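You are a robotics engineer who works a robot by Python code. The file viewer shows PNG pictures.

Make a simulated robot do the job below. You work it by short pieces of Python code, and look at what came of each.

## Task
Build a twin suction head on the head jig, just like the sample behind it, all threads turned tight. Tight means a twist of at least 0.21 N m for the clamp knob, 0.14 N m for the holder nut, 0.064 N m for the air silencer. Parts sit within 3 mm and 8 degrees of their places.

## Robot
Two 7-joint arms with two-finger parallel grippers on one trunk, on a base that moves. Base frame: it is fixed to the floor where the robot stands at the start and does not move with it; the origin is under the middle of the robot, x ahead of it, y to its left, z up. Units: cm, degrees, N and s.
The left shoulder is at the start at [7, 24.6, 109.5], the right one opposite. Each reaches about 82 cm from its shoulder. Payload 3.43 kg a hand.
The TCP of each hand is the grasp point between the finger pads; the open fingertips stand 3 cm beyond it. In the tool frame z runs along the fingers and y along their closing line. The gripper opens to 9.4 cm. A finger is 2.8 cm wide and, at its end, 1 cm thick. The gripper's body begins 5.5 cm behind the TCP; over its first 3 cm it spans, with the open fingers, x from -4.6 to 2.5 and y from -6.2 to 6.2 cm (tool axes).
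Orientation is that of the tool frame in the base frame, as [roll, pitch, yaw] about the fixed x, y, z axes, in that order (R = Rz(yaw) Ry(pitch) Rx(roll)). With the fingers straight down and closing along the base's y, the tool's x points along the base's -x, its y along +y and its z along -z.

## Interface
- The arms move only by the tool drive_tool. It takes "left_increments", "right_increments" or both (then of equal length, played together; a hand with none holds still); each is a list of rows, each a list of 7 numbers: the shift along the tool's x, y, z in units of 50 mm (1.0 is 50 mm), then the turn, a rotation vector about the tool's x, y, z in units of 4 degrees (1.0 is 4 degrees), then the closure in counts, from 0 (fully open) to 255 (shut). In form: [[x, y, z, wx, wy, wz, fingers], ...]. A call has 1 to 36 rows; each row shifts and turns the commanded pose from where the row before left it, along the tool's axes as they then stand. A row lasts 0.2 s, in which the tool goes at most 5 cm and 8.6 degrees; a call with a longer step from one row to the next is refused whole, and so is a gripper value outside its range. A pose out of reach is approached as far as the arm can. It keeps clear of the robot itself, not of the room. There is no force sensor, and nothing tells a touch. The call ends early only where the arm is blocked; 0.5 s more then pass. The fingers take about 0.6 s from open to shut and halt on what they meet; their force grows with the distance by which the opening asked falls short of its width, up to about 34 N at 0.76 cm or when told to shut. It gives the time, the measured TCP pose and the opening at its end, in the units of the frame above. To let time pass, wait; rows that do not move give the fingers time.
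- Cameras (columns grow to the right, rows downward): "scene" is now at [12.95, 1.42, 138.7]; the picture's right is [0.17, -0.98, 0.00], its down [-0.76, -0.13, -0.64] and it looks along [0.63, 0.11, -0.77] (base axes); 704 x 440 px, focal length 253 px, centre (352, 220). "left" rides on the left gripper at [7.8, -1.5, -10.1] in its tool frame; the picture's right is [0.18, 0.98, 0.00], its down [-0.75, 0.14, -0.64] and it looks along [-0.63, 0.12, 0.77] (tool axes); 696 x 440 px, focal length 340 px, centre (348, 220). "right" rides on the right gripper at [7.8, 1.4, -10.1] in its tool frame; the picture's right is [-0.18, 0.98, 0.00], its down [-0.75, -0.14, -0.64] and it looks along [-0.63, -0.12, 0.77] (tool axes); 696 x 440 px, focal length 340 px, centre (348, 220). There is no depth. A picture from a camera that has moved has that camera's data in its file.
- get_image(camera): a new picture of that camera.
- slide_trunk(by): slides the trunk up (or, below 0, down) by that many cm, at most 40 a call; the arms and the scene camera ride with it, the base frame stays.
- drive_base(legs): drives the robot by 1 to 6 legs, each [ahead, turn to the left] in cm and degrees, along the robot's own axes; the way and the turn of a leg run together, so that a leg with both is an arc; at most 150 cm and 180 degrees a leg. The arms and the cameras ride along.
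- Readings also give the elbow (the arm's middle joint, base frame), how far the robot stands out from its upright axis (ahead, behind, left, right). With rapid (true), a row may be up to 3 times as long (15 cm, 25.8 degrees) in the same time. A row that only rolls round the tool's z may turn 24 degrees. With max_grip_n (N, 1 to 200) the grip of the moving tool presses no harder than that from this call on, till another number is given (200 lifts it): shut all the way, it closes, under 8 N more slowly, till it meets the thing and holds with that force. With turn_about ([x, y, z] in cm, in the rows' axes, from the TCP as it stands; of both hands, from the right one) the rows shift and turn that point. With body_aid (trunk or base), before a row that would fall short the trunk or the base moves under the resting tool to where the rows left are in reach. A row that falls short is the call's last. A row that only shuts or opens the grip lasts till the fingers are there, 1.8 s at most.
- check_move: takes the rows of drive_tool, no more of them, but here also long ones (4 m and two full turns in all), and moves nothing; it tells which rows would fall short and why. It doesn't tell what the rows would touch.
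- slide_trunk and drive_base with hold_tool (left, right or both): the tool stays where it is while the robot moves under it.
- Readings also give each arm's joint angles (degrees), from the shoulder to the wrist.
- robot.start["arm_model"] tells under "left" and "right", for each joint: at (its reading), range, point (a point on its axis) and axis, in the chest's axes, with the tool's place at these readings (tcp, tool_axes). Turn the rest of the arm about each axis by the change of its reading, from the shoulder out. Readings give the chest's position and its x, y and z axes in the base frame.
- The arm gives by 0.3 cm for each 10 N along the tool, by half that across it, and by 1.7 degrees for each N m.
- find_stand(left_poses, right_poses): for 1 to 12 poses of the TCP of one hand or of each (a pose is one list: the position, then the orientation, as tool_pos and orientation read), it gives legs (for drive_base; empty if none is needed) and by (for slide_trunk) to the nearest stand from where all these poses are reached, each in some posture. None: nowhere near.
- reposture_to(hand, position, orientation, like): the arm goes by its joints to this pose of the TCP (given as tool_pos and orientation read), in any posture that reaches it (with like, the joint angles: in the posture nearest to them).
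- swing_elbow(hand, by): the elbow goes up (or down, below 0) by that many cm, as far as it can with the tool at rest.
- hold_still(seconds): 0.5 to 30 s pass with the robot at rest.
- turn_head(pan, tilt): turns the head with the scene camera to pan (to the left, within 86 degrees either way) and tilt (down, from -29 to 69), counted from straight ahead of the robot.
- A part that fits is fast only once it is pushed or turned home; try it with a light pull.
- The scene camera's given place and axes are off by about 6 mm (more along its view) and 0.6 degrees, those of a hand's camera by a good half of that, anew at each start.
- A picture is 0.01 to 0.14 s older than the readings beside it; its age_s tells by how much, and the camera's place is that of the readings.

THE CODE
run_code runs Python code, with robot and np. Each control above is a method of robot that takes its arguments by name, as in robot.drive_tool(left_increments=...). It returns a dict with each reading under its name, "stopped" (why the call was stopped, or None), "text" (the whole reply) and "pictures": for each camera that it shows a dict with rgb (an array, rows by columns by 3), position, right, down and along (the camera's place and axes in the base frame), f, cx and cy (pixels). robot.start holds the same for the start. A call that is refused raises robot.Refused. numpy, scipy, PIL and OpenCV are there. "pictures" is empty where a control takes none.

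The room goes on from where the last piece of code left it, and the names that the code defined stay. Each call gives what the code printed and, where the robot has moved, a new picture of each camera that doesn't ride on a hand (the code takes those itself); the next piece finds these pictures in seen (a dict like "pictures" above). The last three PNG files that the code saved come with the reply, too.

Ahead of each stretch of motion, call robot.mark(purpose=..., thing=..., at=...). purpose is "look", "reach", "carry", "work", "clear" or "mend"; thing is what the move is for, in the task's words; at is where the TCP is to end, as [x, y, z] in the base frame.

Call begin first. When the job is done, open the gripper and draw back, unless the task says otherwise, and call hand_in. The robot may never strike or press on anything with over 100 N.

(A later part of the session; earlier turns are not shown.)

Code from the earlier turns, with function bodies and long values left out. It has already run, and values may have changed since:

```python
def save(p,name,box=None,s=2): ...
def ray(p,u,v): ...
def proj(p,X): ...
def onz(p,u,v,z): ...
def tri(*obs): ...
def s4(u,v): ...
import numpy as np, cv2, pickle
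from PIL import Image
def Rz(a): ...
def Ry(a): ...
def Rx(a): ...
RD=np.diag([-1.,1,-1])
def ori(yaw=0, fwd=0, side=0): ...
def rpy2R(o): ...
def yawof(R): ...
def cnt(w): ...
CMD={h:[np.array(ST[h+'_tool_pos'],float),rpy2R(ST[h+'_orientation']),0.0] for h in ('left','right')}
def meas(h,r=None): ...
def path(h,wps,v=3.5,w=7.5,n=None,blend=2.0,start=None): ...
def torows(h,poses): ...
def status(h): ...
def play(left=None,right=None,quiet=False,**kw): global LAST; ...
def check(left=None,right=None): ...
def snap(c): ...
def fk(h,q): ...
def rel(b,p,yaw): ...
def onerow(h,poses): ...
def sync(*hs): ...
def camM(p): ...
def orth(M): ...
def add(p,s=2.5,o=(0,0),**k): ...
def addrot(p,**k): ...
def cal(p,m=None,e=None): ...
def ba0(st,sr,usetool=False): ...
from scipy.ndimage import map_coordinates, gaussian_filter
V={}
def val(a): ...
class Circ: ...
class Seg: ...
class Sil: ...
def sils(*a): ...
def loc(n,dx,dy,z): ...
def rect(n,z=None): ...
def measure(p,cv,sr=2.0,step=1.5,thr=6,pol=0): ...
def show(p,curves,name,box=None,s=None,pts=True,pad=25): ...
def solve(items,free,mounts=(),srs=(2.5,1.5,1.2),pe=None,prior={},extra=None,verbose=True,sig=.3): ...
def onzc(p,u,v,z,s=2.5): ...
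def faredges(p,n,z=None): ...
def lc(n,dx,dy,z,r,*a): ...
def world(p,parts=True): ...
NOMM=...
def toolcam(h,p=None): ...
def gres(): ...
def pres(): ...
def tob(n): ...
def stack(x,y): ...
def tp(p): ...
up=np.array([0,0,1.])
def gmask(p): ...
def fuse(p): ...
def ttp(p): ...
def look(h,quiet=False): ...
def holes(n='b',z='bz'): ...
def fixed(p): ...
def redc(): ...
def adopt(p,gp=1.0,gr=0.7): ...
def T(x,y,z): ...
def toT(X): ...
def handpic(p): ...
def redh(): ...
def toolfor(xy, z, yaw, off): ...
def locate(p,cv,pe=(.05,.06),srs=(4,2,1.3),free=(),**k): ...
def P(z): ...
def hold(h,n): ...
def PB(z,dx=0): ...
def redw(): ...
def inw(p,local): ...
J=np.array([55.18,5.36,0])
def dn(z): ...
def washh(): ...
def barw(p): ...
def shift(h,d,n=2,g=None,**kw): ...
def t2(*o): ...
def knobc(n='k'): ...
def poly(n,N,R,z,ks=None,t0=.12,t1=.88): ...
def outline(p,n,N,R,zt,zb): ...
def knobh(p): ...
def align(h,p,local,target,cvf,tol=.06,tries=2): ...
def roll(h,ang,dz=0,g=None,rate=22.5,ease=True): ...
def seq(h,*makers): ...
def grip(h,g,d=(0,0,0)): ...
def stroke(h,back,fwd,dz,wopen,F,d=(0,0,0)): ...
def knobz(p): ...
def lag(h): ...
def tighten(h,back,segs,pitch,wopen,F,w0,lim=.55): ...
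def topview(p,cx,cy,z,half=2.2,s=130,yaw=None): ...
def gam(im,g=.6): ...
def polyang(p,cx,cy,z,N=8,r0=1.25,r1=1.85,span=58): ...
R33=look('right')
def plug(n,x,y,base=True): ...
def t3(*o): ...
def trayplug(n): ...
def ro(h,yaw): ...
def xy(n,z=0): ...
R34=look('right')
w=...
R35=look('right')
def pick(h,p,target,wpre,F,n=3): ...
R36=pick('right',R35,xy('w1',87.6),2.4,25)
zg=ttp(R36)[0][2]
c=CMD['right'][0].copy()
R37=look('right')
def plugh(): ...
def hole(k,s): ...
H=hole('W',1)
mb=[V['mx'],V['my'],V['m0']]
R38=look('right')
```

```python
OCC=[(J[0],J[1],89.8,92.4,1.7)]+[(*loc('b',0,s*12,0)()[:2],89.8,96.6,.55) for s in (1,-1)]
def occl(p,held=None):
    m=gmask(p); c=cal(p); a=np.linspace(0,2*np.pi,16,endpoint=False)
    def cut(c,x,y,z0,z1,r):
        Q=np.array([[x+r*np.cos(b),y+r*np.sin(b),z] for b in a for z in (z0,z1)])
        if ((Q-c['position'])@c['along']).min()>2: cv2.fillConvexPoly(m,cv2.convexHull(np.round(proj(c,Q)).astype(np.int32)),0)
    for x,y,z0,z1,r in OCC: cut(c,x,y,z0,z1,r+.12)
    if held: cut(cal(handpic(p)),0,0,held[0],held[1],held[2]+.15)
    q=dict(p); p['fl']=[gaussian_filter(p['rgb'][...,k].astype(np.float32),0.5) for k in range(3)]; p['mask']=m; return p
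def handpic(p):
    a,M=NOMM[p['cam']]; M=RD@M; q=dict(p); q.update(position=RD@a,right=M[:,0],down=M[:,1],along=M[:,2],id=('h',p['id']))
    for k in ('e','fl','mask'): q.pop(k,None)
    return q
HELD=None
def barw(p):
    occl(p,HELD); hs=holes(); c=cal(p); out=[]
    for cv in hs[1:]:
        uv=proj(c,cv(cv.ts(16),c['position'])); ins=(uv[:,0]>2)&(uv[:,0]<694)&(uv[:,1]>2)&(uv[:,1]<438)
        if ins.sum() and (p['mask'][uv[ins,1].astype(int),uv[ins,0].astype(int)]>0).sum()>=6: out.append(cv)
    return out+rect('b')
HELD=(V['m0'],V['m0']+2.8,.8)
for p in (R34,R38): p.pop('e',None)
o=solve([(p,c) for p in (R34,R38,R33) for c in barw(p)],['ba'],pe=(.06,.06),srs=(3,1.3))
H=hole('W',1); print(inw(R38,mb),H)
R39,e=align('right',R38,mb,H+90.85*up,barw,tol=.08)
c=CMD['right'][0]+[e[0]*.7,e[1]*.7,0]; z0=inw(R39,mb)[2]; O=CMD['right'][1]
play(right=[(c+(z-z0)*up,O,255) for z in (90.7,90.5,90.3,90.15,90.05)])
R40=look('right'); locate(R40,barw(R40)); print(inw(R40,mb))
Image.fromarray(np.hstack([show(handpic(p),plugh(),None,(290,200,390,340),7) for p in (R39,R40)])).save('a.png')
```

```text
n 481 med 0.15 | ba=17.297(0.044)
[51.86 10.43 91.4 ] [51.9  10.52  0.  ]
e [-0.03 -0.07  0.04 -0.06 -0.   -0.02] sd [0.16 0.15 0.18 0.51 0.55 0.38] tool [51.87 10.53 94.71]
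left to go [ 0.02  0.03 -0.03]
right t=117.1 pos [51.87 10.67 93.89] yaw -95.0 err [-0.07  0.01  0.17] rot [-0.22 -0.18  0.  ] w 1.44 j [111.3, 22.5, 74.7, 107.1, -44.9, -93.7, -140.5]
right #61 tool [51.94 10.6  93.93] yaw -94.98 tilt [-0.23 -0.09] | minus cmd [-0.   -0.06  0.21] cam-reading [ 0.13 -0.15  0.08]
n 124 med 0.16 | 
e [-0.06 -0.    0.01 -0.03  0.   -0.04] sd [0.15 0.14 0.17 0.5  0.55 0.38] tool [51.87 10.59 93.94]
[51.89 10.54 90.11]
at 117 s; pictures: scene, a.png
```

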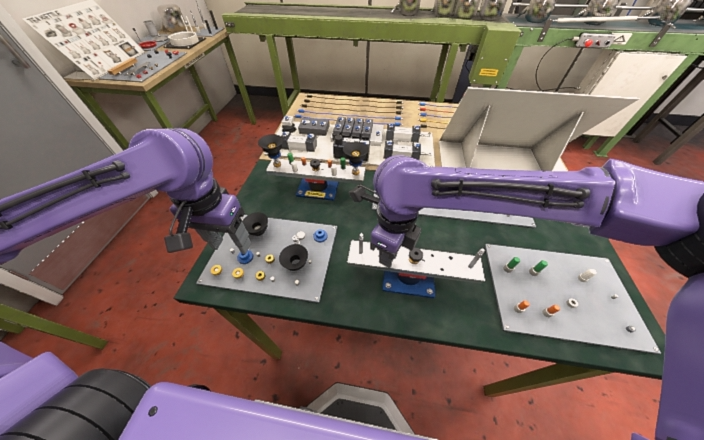

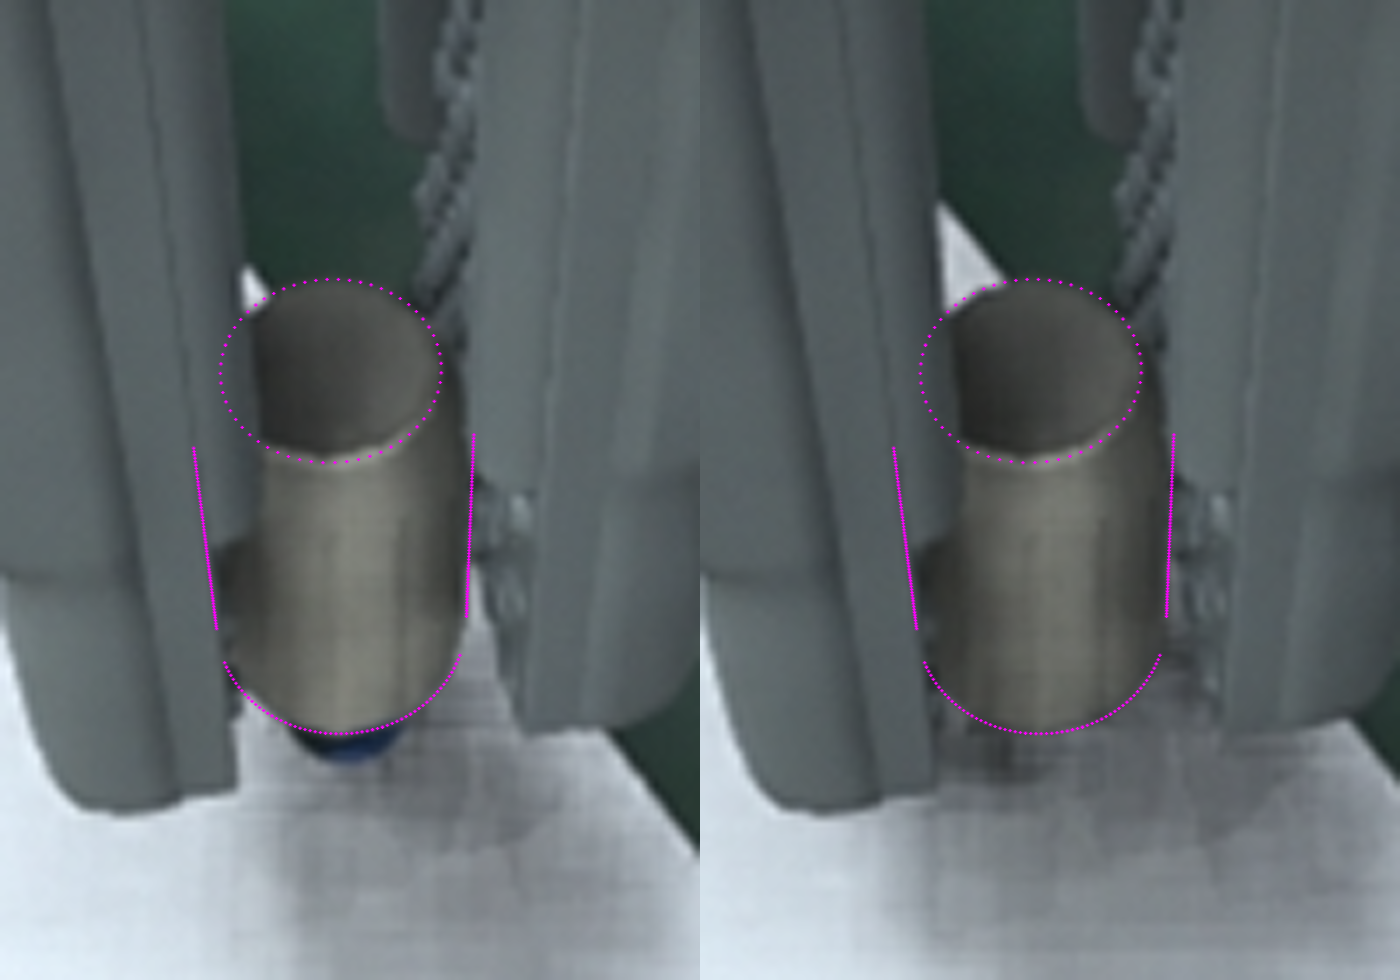

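```python
robot.mark(purpose='work',thing='air silencer',at=(H+93.6*up).tolist())
play(right=seq('right',lambda:grip('right',255,(0,0,-.12)),lambda:roll('right',315,-.1)),max_grip_n=20); print('lag',lag('right'))
def plugz(p,H,k='W',z=None):
    V['pz']=z or V.get('pz',92.8); t=V[k+'t']
    p.pop('fl',None); solve([(p,Circ(H[0],H[1],'pz',t,-70,70)),(p,Circ(H[0],H[1],'pz',t,130,230))],['pz'],srs=(3,2,1.3),verbose=False); print('plug top',round(V['pz'],3),'above bar',round(V['pz']-V['bz'],3)); return V['pz']
V['Wt']=.59
plugz(R40,H,z=92.9)
R41=look('right'); locate(R41,barw(R41)); print(inw(R41,mb)); plugz(R41,H)
Image.fromarray(np.hstack([gam(show(handpic(p),plugh()[2:3],None,(290,200,390,340),7)) for p in (R40,R41)])).save('a.png')
```

```text
right t=120.9 pos [51.83 10.66 93.78] yaw -49.9 err [-0.11  0.    0.28] rot [-0.08 -0.06  0.1 ] w 1.44 j [153.9, -10.0, 33.9, 107.2, 4.9, -53.8, 121.5]
lag 0.0999999999999659
plug top 92.895 above bar 3.097
right #62 tool [51.94 10.58 93.8 ] yaw -49.92 tilt [-0.09 -0.1 ] | minus cmd [-0.   -0.07  0.3 ] cam-reading [ 0.21 -0.15  0.03]
n 67 med 0.18 | 
e [-0.08 -0.03  0.04 -0.01  0.02 -0.  ] sd [0.15 0.19 0.18 0.57 0.57 0.54] tool [51.86 10.55 93.84]
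[51.89 10.53 90.01]
plug top 92.805 above bar 3.006
at 121 s; pictures: scene, a.png
```

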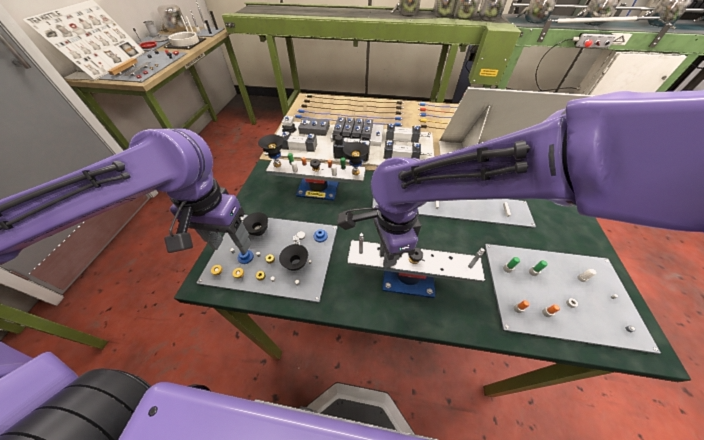

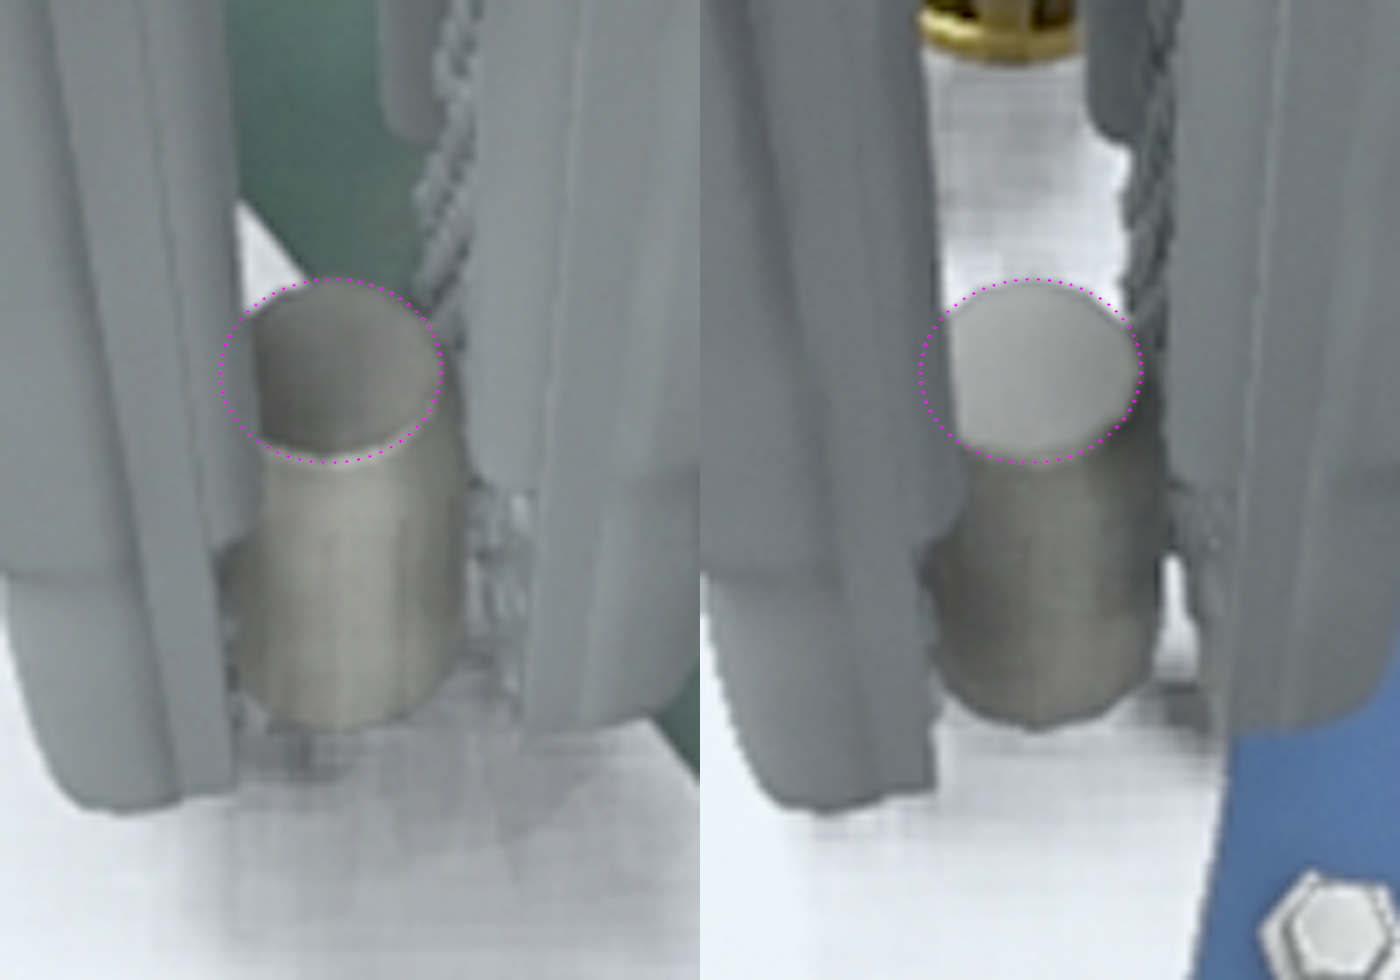

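```python
stroke('right',330,330,-.09,2.4,20,d=(0,0,.17)); print('lag',lag('right'))
R42=look('right',True); locate(R42,barw(R42),verbose=False); z=plugz(R42,H)
ps=[R41,R42]
if z-V['bz']>2.86:
    stroke('right',330,330,-.09,2.4,20); print('lag',lag('right'))
    R43=look('right',True); locate(R43,barw(R43),verbose=False); z=plugz(R43,H); ps.append(R43)
Image.fromarray(np.hstack([gam(show(handpic(p),[],None,(305,225,375,320),8)) for p in ps])).save('a.png')
```

```text
right t=129.6 pos [51.96 10.61 93.51] yaw -50.4 err [ 0.02 -0.05 -0.07] rot [ 0.15  0.13 -0.4 ] w 1.45 j [153.6, -9.9, 33.8, 107.5, 4.7, -53.1, 121.7]
lag -0.4000000000000057
e [-0.05 -0.05  0.06 -0.01  0.01 -0.02] sd [0.15 0.18 0.18 0.57 0.57 0.54] tool [51.87 10.53 93.51]
plug top 92.752 above bar 2.953
right t=138.3 pos [51.87 10.79 93.55] yaw -50.4 err [-0.07  0.13  0.06] rot [ 0.1   0.35 -0.4 ] w 1.45 j [152.8, -9.1, 34.2, 107.2, 3.3, -53.5, 122.9]
lag -0.39947639949650693
e [-0.04 -0.09 -0.01 -0.03  0.01 -0.01] sd [0.15 0.18 0.18 0.57 0.57 0.54] tool [51.85 10.59 93.46]
plug top 92.602 above bar 2.803
at 138 s; pictures: scene, a.png
```

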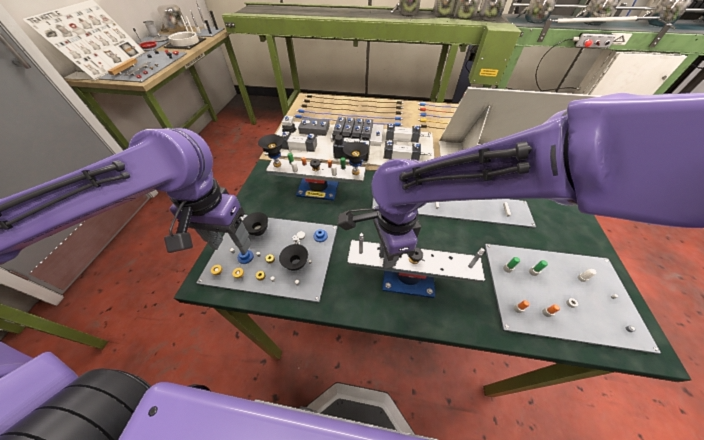

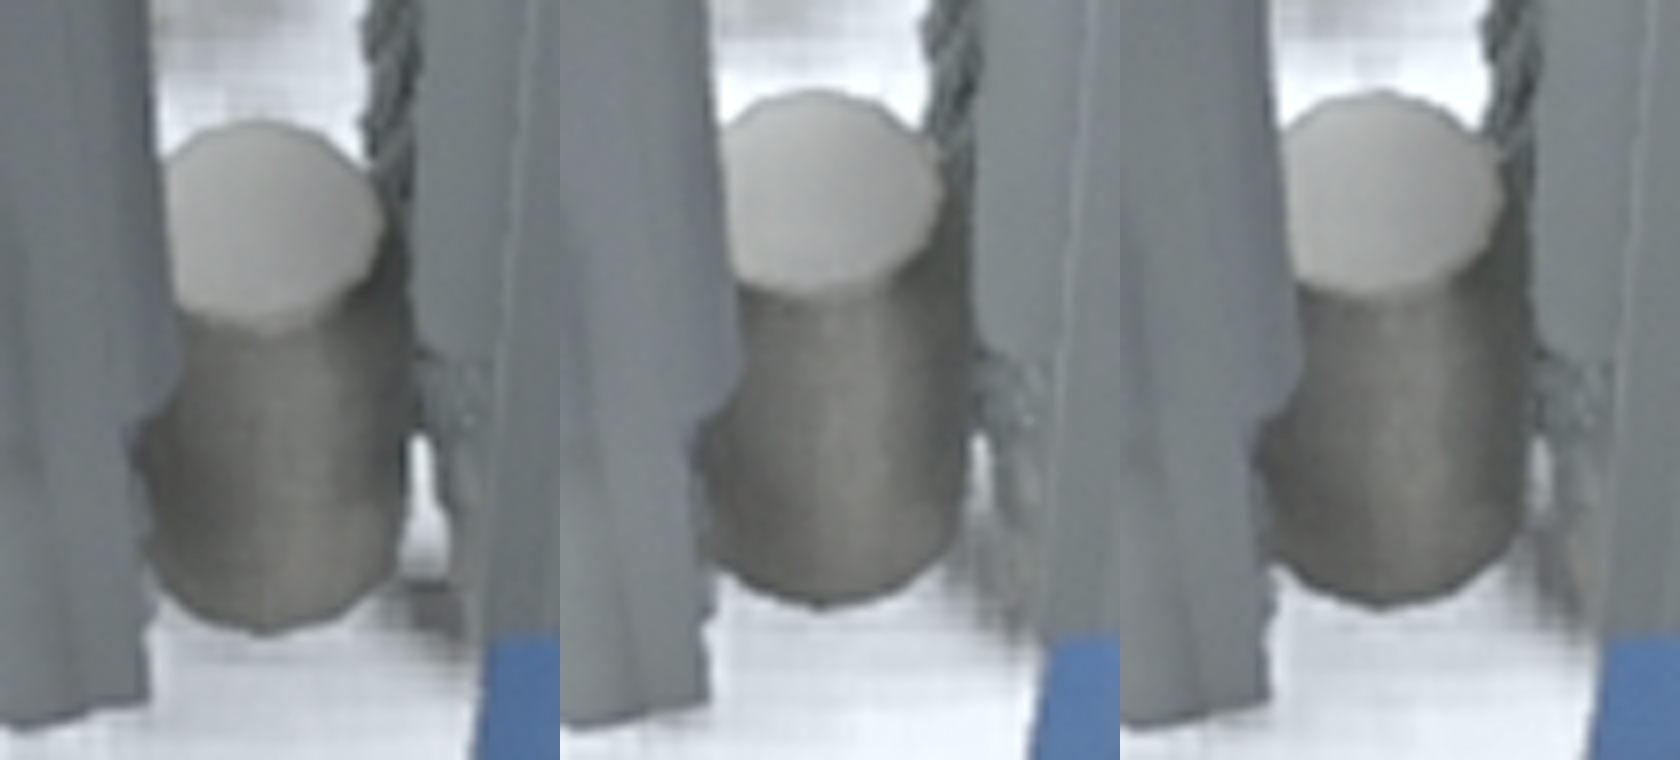

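```python
def facet(p,cx,cy,z,r,N=12,a0=-62,a1=62):
    c=cal(p); b0=np.degrees(np.arctan2(c['position'][1]-cy,c['position'][0]-cx)); A=b0+np.linspace(a0,a1,125); rr=np.linspace(r-.22,r+.22,89)
    Xw=np.stack([cx+np.outer(np.cos(np.radians(A)),rr),cy+np.outer(np.sin(np.radians(A)),rr),np.full((125,89),z)],-1); uv=proj(c,Xw)-.5
    g=np.stack([map_coordinates(p['rgb'][...,k].astype(float),[uv[...,1],uv[...,0]],order=3) for k in range(3)],-1)
    d=np.sqrt((np.gradient(g,axis=1)**2).sum(-1))**3; R=(d*rr).sum(1)/d.sum(1); a=np.radians(A)
    M=np.stack([np.cos(N*a),np.sin(N*a),1+0*a,np.cos(a),np.sin(a),np.cos(2*a),np.sin(2*a)],1); co=np.linalg.lstsq(M,R,rcond=None)[0]
    ph=np.degrees(np.arctan2(co[1],co[0]))/N%(360/N); P=360/N
    print(f'  facet world {ph:.1f} in grip {(ph-yawof(ttp(p)[1]))%P:.1f} amp {np.hypot(*co[:2]):.4f} rms {np.std(M@co-R):.4f}'); return ph,(ph-yawof(ttp(p)[1]))%P
for p,z in ((R41,90.0),(R42,89.92),(R43,89.83)): facet(p,H[0],H[1],z,.79,a0=-55,a1=55)
stroke('right',180,120,-.03,2.4,20); print('lag',lag('right'))
R44=look('right',True); locate(R44,barw(R44),verbose=False); z=plugz(R44,H); facet(R44,H[0],H[1],89.82,.79,a0=-55,a1=55)
Image.fromarray(np.hstack([gam(show(handpic(p),[],None,(305,225,375,320),8)) for p in (R43,R44)])).save('a.png')
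```

```text
facet world 27.2 in grip 17.1 amp 0.0110 rms 0.0071
  facet world 25.1 in grip 15.5 amp 0.0095 rms 0.0085
  facet world 25.0 in grip 15.4 amp 0.0129 rms 0.0104
right t=143.7 pos [52.11 10.65 93.38] yaw 10.1 err [ 0.17 -0.01 -0.08] rot [ 0.03 -0.2   0.1 ] w 1.47 j [143.5, 2.5, 42.8, 107.5, -18.1, -59.0, 80.9]
lag 0.0999999999999659
e [-0.1  -0.11  0.01  0.06  0.04 -0.03] sd [0.13 0.17 0.11 0.36 0.5  0.32] tool [52.09 10.54 93.36]
plug top 92.596 above bar 2.797
  facet world 12.7 in grip 2.7 amp 0.0167 rms 0.0136
at 144 s; pictures: scene, a.png
```

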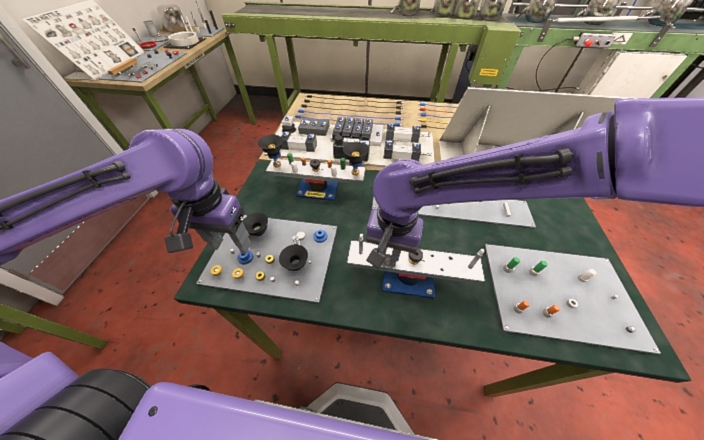

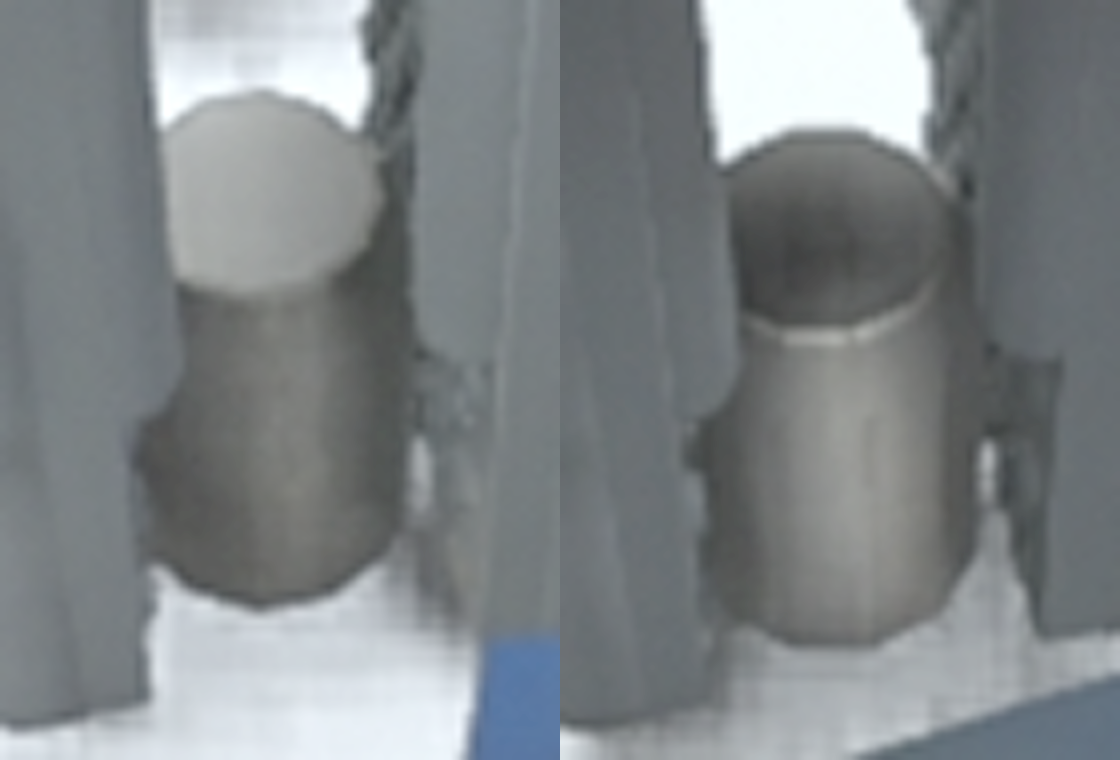

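```python
play(right=seq('right',lambda:hold('right',1),lambda:roll('right',45,0,rate=12)),max_grip_n=26); print('lag',lag('right'))
R45=look('right',True); locate(R45,barw(R45),verbose=False); z=plugz(R45,H); facet(R45,H[0],H[1],89.82,.79,a0=-55,a1=55)
Image.fromarray(np.hstack([gam(show(handpic(p),[],None,(305,225,375,320),8)) for p in (R44,R45)])).save('a.png')
```

```text
right t=145.3 pos [51.84 10.6  93.35] yaw -35.0 err [-0.1  -0.06 -0.11] rot [-0.22  0.03 -0.  ] w 1.42 j [150.8, -6.5, 36.2, 107.3, -2.5, -54.4, 112.3]
lag -0.00017453314671911357
e [-0.05 -0.07  0.01 -0.03  0.01  0.01] sd [0.15 0.18 0.2  0.56 0.57 0.53] tool [51.89 10.53 93.37]
plug top 92.568 above bar 2.769
  facet world 12.2 in grip 17.1 amp 0.0092 rms 0.0056
at 145 s; pictures: scene, a.png
```

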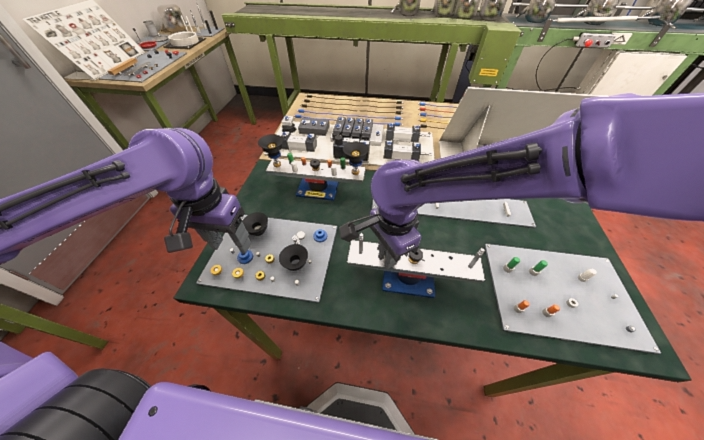

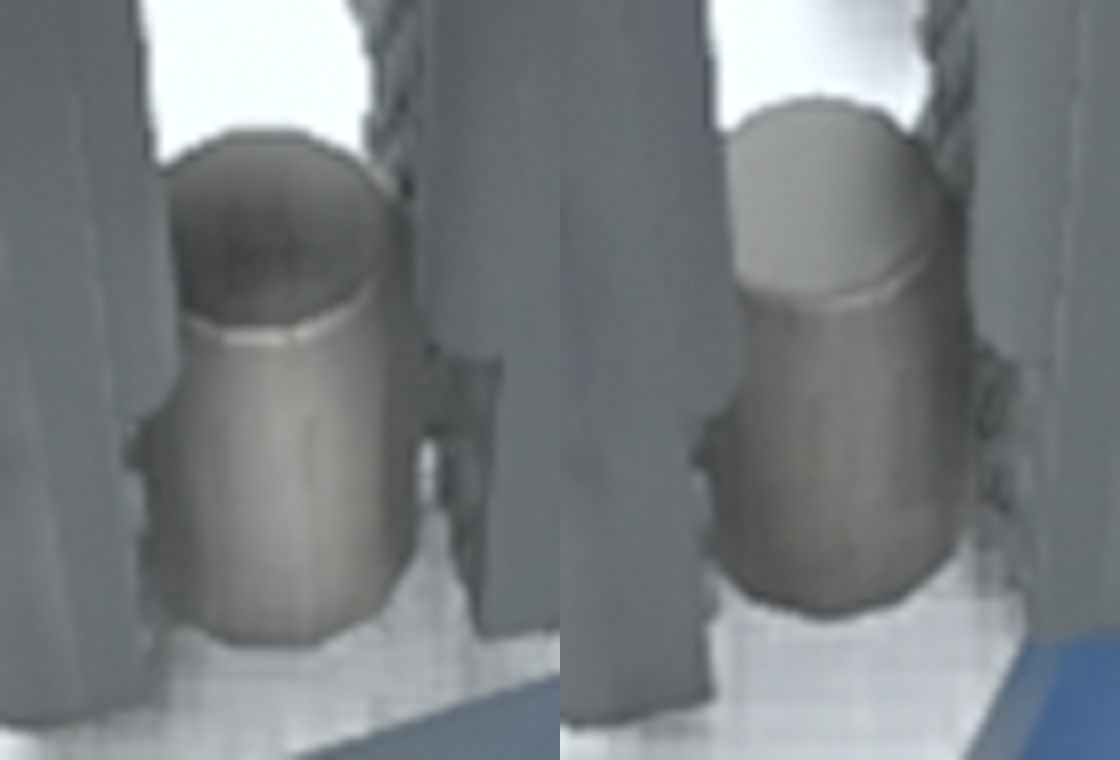

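```python
OCC.append((H[0],H[1],89.8,92.6,.8)); HELD=None
robot.mark(purpose='clear',thing='air silencer',at=(H+97*up).tolist())
adopt(R45,.5,0); c=CMD['right'][0].copy()
w=seq('right',lambda:grip('right',cnt(2.6)),lambda:path('right',[(c+3.2*up,)],n=2))
play(right=w,quiet=True)
robot.mark(purpose='reach',thing='air silencer',at=xy('w2',87.6).tolist())
play(right=path('right',[(T(-5,0,98.5),ori(-12)),(T(-6,-18,97.5),ori(35),cnt(3.0)),(xy('w2',94),ori(105)),(xy('w2',90),ori(118))],v=3.6,w=8.4))
R46=look('right')
locate(R46,faredges(R46,'rt')+trayplug('w2'))
_=show(R46,trayplug('w2')+faredges(R46,'rt'),'a.png',(100,130,600,440),3)
```

```text
right t=151.3 pos [ 72.19 -32.12  90.05] yaw 117.9 err [0.07 0.08 0.05] rot [ 0.13  0.18 -0.1 ] w 3.03 j [133.1, 72.5, 36.9, 90.9, -49.6, -94.2, -61.9]
right #67 tool [ 72.14 -32.15  90.04] yaw 117.91 tilt [0.17 0.19] | minus cmd [0.02 0.05 0.04] cam-reading [-0.1  -0.06 -0.02]
n 109 med 0.15 | 
e [ 0.02  0.08 -0.04  0.06 -0.07 -0.01] sd [0.12 0.16 0.12 0.51 0.35 0.5 ] tool [ 72.17 -32.07  90.  ]
a.png box (100, 130, 600, 440) s 3
at 151 s; pictures: scene, a.png
```

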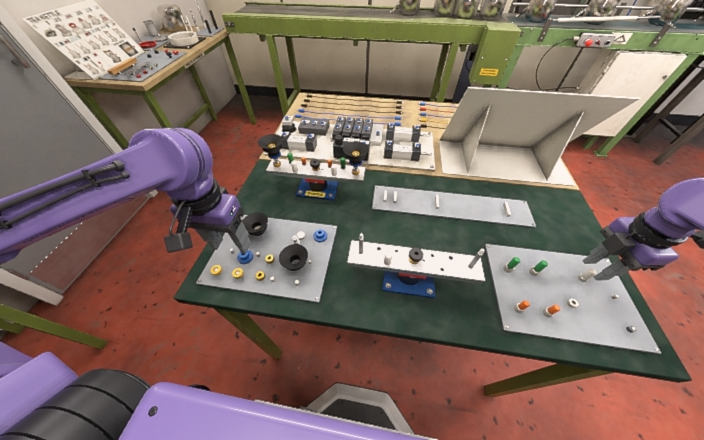

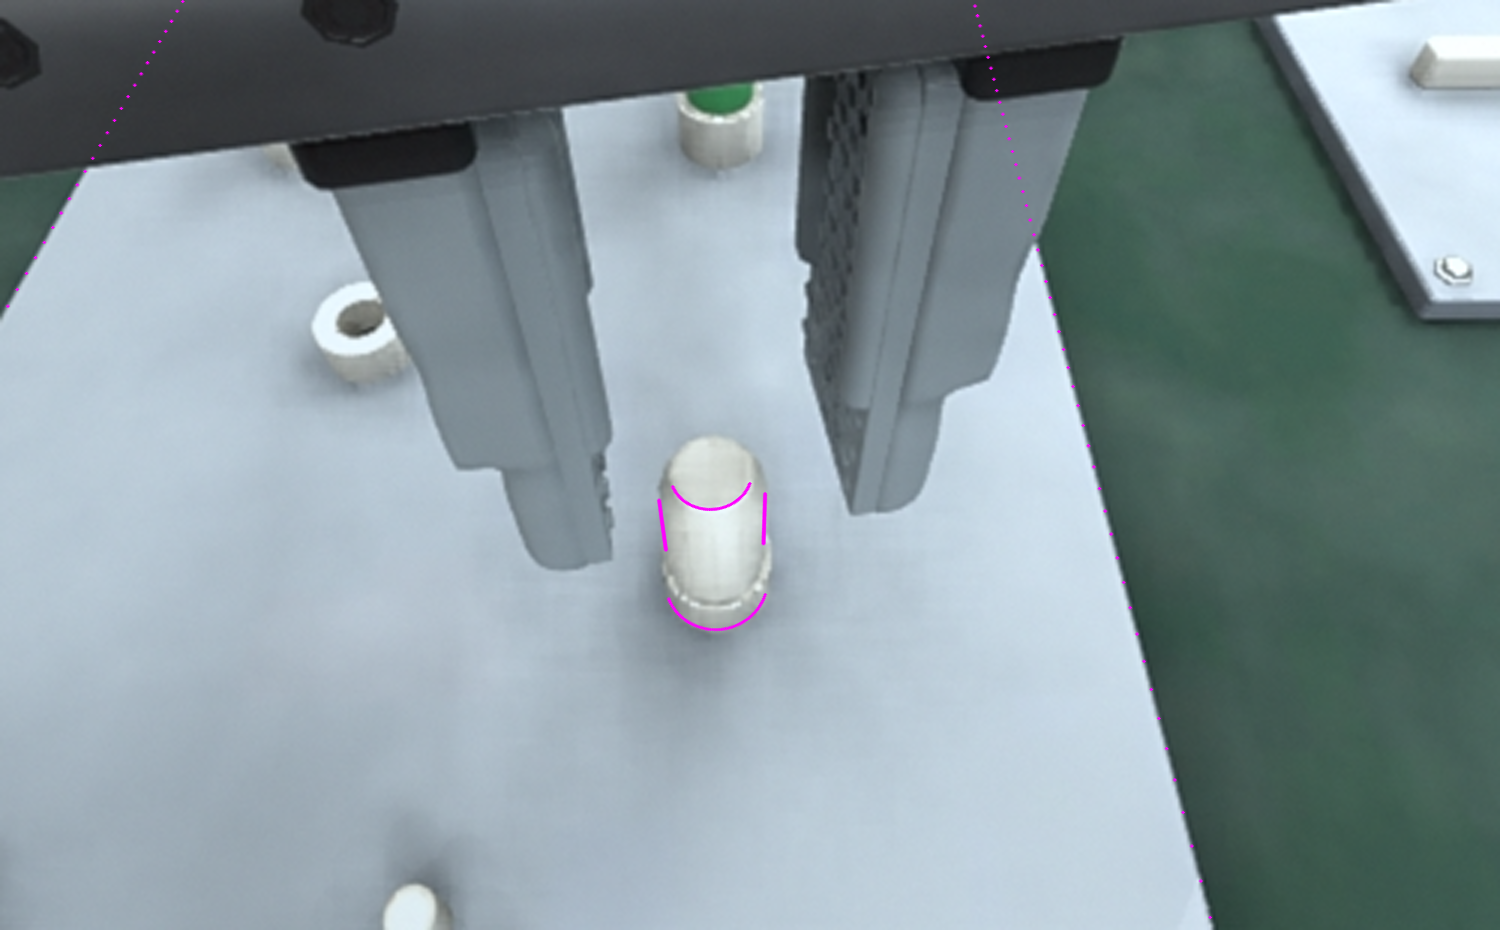

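```python
R47=pick('right',R46,xy('w2',87.6),2.4,25)
locate(R47,faredges(R47,'rt')+trayplug('w2')[2:3])
zg=ttp(R47)[0][2]; print('tool-part',ttp(R47)[0]-xy('w2'))
V.update(mx=0,my=0,m0=83.77-zg,mt=.59)
solve([(handpic(R47),Circ('mx','my',V['m0']+2.8,'mt',a,b)) for a,b in ((-60,70),(130,230))],['mx','my'],srs=(4,2,1.3))
H=hole('W',-1); mb=[V['mx'],V['my'],V['m0']]; HELD=(V['m0'],V['m0']+2.8,.8)
robot.mark(purpose='carry',thing='air silencer',at=(H+94.5*up).tolist())
c=CMD['right'][0].copy()
w=seq('right',lambda:[(c+z*up,CMD['right'][1],255) for z in (.4,1.3)],lambda:path('right',[(c+6.5*up,ori(130)),(T(-6,-20,97.5),ori(200)),(T(-5.5,-8,97.5),ori(255)),(toolfor(H,95.0,280,mb),ori(280))],v=3.4,w=8.4))
play(right=w)
R48=look('right'); locate(R48,barw(R48))
solve([(handpic(R48),plugh()[3])],['mx','my']); mb=[V['mx'],V['my'],V['m0']]
print('shoulder',inw(R48,mb),H); check(right=roll('right',360))
Image.fromarray(np.hstack([show(handpic(R47),plugh(),None,(290,200,390,340),5),show(handpic(R48),plugh(),None,(290,200,390,340),5),show(R48,barw(R48),None,(200,160,480,440),2.5)])).save('a.png')
```

```text
right t=153.6 pos [ 72.03 -32.33  87.39] yaw 117.9 err [-0.04  0.01 -0.21] rot [ 0.13  0.18 -0.1 ] w 1.44 j [130.3, 72.4, 36.0, 90.8, -51.9, -89.5, -64.0]
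right #68 tool [ 72.08 -32.35  87.38] yaw 117.86 tilt [0.22 0.15] | minus cmd [ 0.01 -0.01 -0.22] cam-reading [ 0.09 -0.04 -0.02]
n 76 med 0.10 | 
e [ 0.    0.1   0.04  0.05 -0.04  0.01] sd [0.19 0.16 0.13 0.53 0.5  0.5 ] tool [ 72.08 -32.24  87.42]
tool-part [-0.04 -0.04 87.42]
n 31 med 0.27 | mx=0.026(0.006) my=0.037(0.011)
right t=159.0 pos [55.26 -0.62 94.85] yaw -80.1 err [-0.11  0.12 -0.15] rot [-0.21  0.06 -0.1 ] w 1.44 j [117.8, 44.2, 68.2, 119.3, -44.9, -95.1, -165.3]
right #69 tool [55.39 -0.61 94.86] yaw -80.11 tilt [-0.2  -0.02] | minus cmd [ 0.02  0.13 -0.14] cam-reading [0.25 0.02 0.01]
n 90 med 0.14 | 
e [-0.11 -0.07  0.01 -0.02  0.04 -0.01] sd [0.16 0.17 0.2  0.56 0.57 0.44] tool [55.26 -0.69 94.87]
n 21 med 0.14 | mx=0.017(0.008) my=0.014(0.012)
shoulder [55.28 -0.72 91.21] [55.41 -0.76  0.  ]
every row is in reach
at 159 s; pictures: scene, a.png
```

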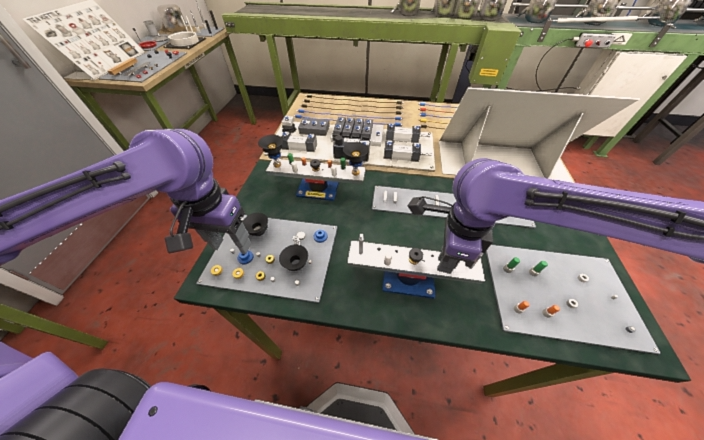

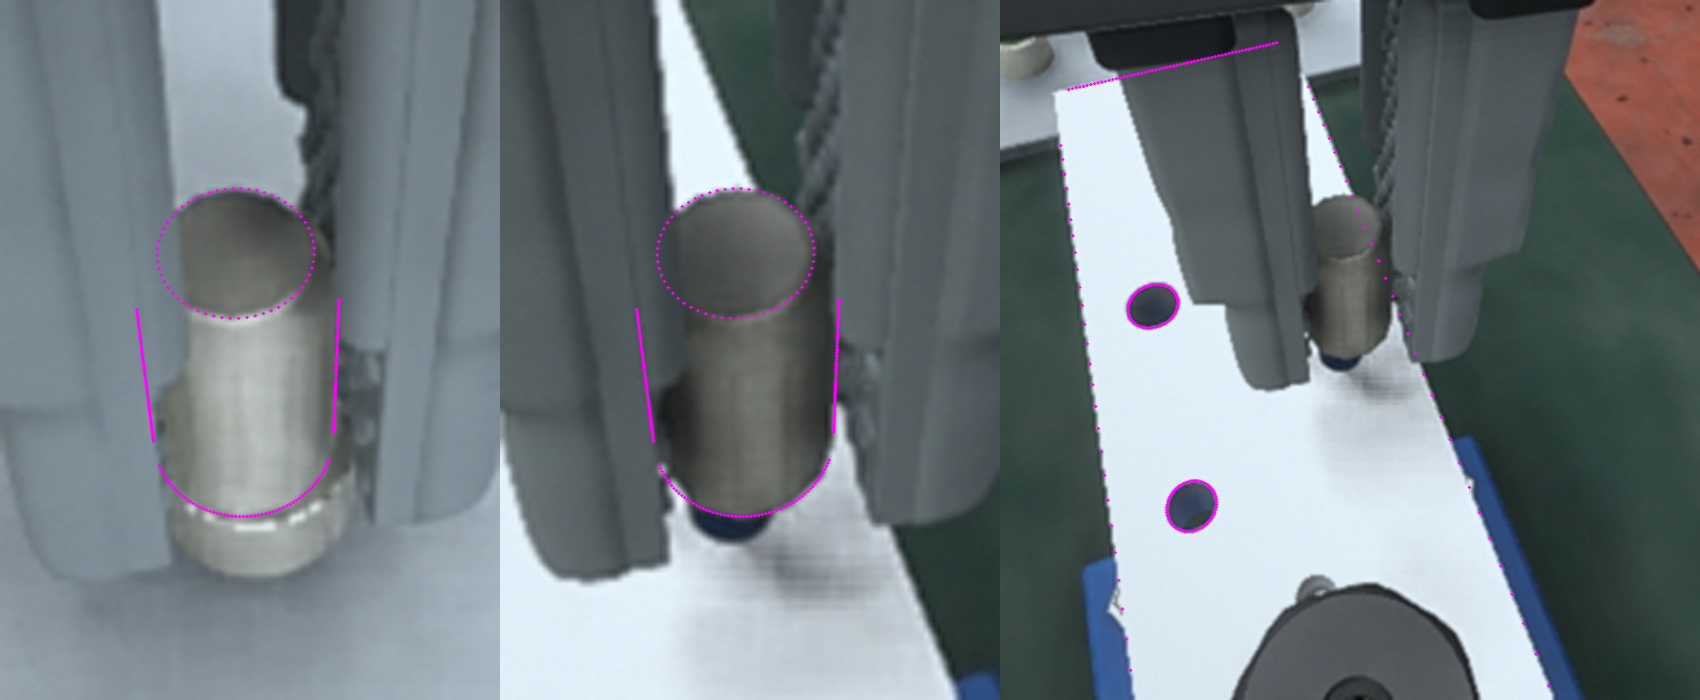

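```python
R49,e=align('right',R48,mb,H+90.85*up,barw,tol=.08)
c=CMD['right'][0]+[e[0]*.7,e[1]*.7,0]; z0=inw(R49,mb)[2]; O=CMD['right'][1]
play(right=[(c+(z-z0)*up,O,255) for z in (90.7,90.5,90.3,90.1,89.97)])
R50=look('right'); locate(R50,barw(R50)); print(inw(R50,mb),H); plugz(R50,H,z=92.9)
_=facet(R50,H[0],H[1],90.1,.79,a0=-55,a1=55)
```

```text
e [-0.12  0.02 -0.02  0.02  0.05  0.01] sd [0.16 0.17 0.2  0.56 0.57 0.45] tool [55.43 -0.73 94.65]
left to go [-0.03 -0.   -0.14]
right t=160.9 pos [55.48 -0.74 93.72] yaw -80.2 err [-0.    0.04  0.11] rot [-0.08 -0.12 -0.2 ] w 1.43 j [116.5, 44.4, 67.5, 119.4, -47.0, -93.7, -165.8]
right #71 tool [55.48 -0.73 93.75] yaw -80.22 tilt [-0.07 -0.04] | minus cmd [-0.01  0.05  0.14] cam-reading [-0.01  0.03  0.07]
n 67 med 0.10 | 
e [-0.08 -0.05  0.01 -0.01  0.03  0.03] sd [0.16 0.17 0.24 0.57 0.57 0.48] tool [55.4  -0.78 93.77]
[55.42 -0.8  90.11] [55.41 -0.76  0.  ]
plug top 92.931 above bar 3.133
  facet world 29.7 in grip 19.9 amp 0.0188 rms 0.0234
at 161 s; pictures: scene
```

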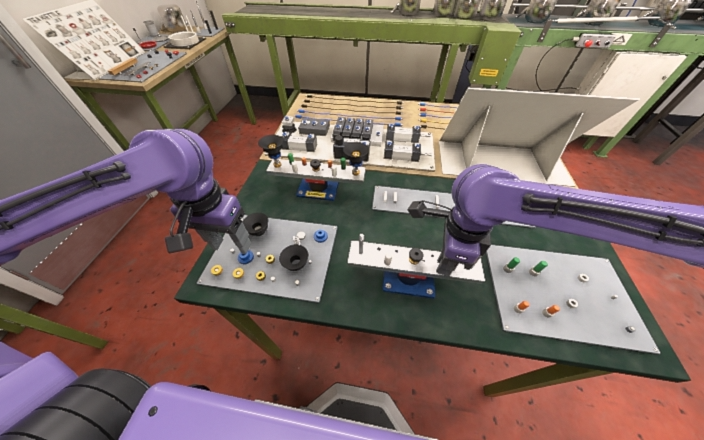

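```python
roll.__defaults__=(0,None,23.8,True)
robot.mark(purpose='work',thing='air silencer',at=(H+93.4*up).tolist())
def silcheck(z):
    p=look('right',True); locate(p,barw(p),verbose=False); zz=plugz(p,H); facet(p,H[0],H[1],z,.79,a0=-55,a1=55); return p,zz
play(right=seq('right',lambda:grip('right',255,(0,0,-.05)),lambda:roll('right',355,-.1)),max_grip_n=20)
R51,z=silcheck(90.0); ps=[R50,R51]
if z<92.88:
    stroke('right',355,355,-.1,2.4,20,d=(0,0,.15)); R52,z=silcheck(89.9); ps.append(R52)
    stroke('right',355,355,-.1,2.4,20); R53,z=silcheck(89.82); ps.append(R53)
Image.fromarray(np.hstack([gam(show(handpic(p),[],None,(305,220,375,320),6)) for p in ps])).save('a.png')
```

```text
right t=164.8 pos [55.52 -0.68 93.59] yaw -74.8 err [0.04 0.1  0.13] rot [ 0.34 -0.11  0.2 ] w 1.43 j [162.4, -9.5, 15.7, 119.5, 19.0, -47.7, 116.5]
e [-0.11 -0.05 -0.01 -0.02  0.04 -0.02] sd [0.31 0.25 0.46 0.58 0.58 0.6 ] tool [55.49 -0.75 93.67]
plug top 92.815 above bar 3.016
  facet world 2.3 in grip 17.1 amp 0.0219 rms 0.0281
right t=173.5 pos [55.52 -0.84 93.41] yaw -75.7 err [ 0.04 -0.06 -0.1 ] rot [ 0.22 -0.05 -0.7 ] w 1.44 j [162.0, -8.8, 16.0, 119.7, 17.4, -47.1, 118.1]
e [-0.12 -0.05  0.03 -0.01  0.04  0.03] sd [0.15 0.17 0.25 0.57 0.58 0.53] tool [55.4  -0.81 93.45]
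plug top 92.706 above bar 2.907
  facet world 7.9 in grip 23.4 amp 0.0114 rms 0.0213
right t=181.9 pos [55.45 -0.7  93.22] yaw -75.5 err [-0.03  0.08 -0.19] rot [ 0.29  0.08 -0.5 ] w 1.45 j [161.5, -8.6, 16.1, 119.6, 17.0, -46.9, 118.3]
e [-0.1  -0.05  0.01 -0.01  0.04  0.03] sd [0.15 0.17 0.24 0.57 0.58 0.5 ] tool [55.41 -0.8  93.22]
plug top 92.624 above bar 2.826
  facet world 1.8 in grip 17.2 amp 0.0038 rms 0.0133
at 182 s; pictures: scene, a.png
```

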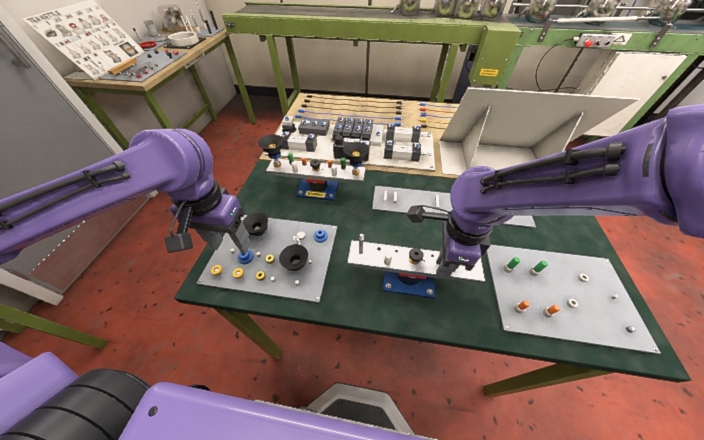

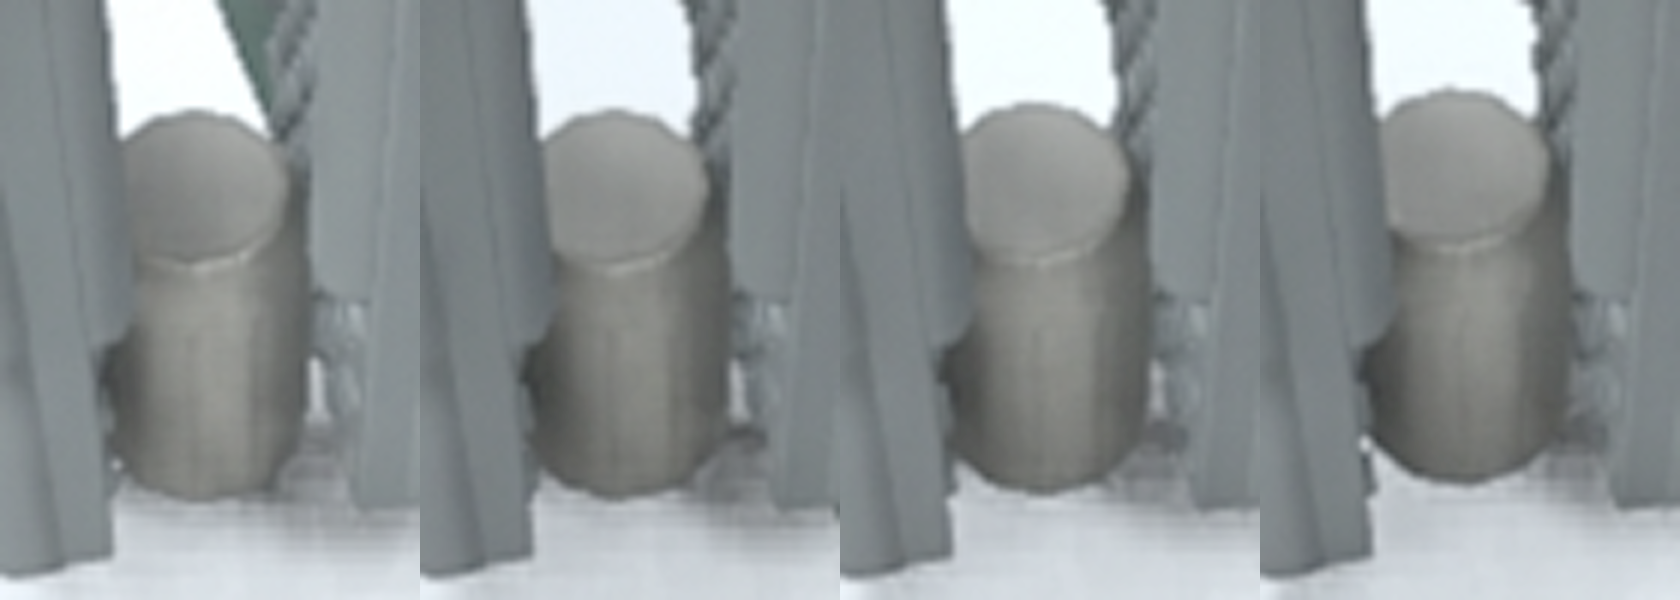

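```python
stroke('right',180,105,-.01,2.4,26,d=(0,0,.15)); R54,z=silcheck(89.82)
play(right=roll('right',45,0,rate=12)); R55,z=silcheck(89.82)
Image.fromarray(np.hstack([gam(show(handpic(p),[],None,(305,220,375,320),7)) for p in (R53,R54,R55)])).save('a.png')
```

```text
right t=187.2 pos [55.58 -0.63 93.44] yaw 0.1 err [ 0.1   0.15 -0.11] rot [0.1 0.1 0.1] w 1.44 j [155.3, 8.8, 24.7, 119.4, -12.1, -51.2, 68.4]
e [-0.02 -0.14  0.01 -0.01  0.01  0.02] sd [0.13 0.17 0.12 0.41 0.54 0.38] tool [55.47 -0.78 93.42]
plug top 92.598 above bar 2.799
  facet world 3.3 in grip 3.2 amp 0.0094 rms 0.0124
right t=188.5 pos [55.57 -0.65 93.43] yaw -44.8 err [ 0.09  0.13 -0.12] rot [0.14 0.14 0.2 ] w 1.43 j [159.5, -1.4, 19.3, 119.5, 4.4, -47.7, 98.2]
e [-0.11 -0.11  0.01 -0.05  0.03 -0.  ] sd [0.15 0.17 0.18 0.57 0.57 0.53] tool [55.43 -0.82 93.45]
plug top 92.613 above bar 2.814
  facet world 28.5 in grip 13.3 amp 0.0105 rms 0.0041
at 188 s; pictures: scene, a.png
```

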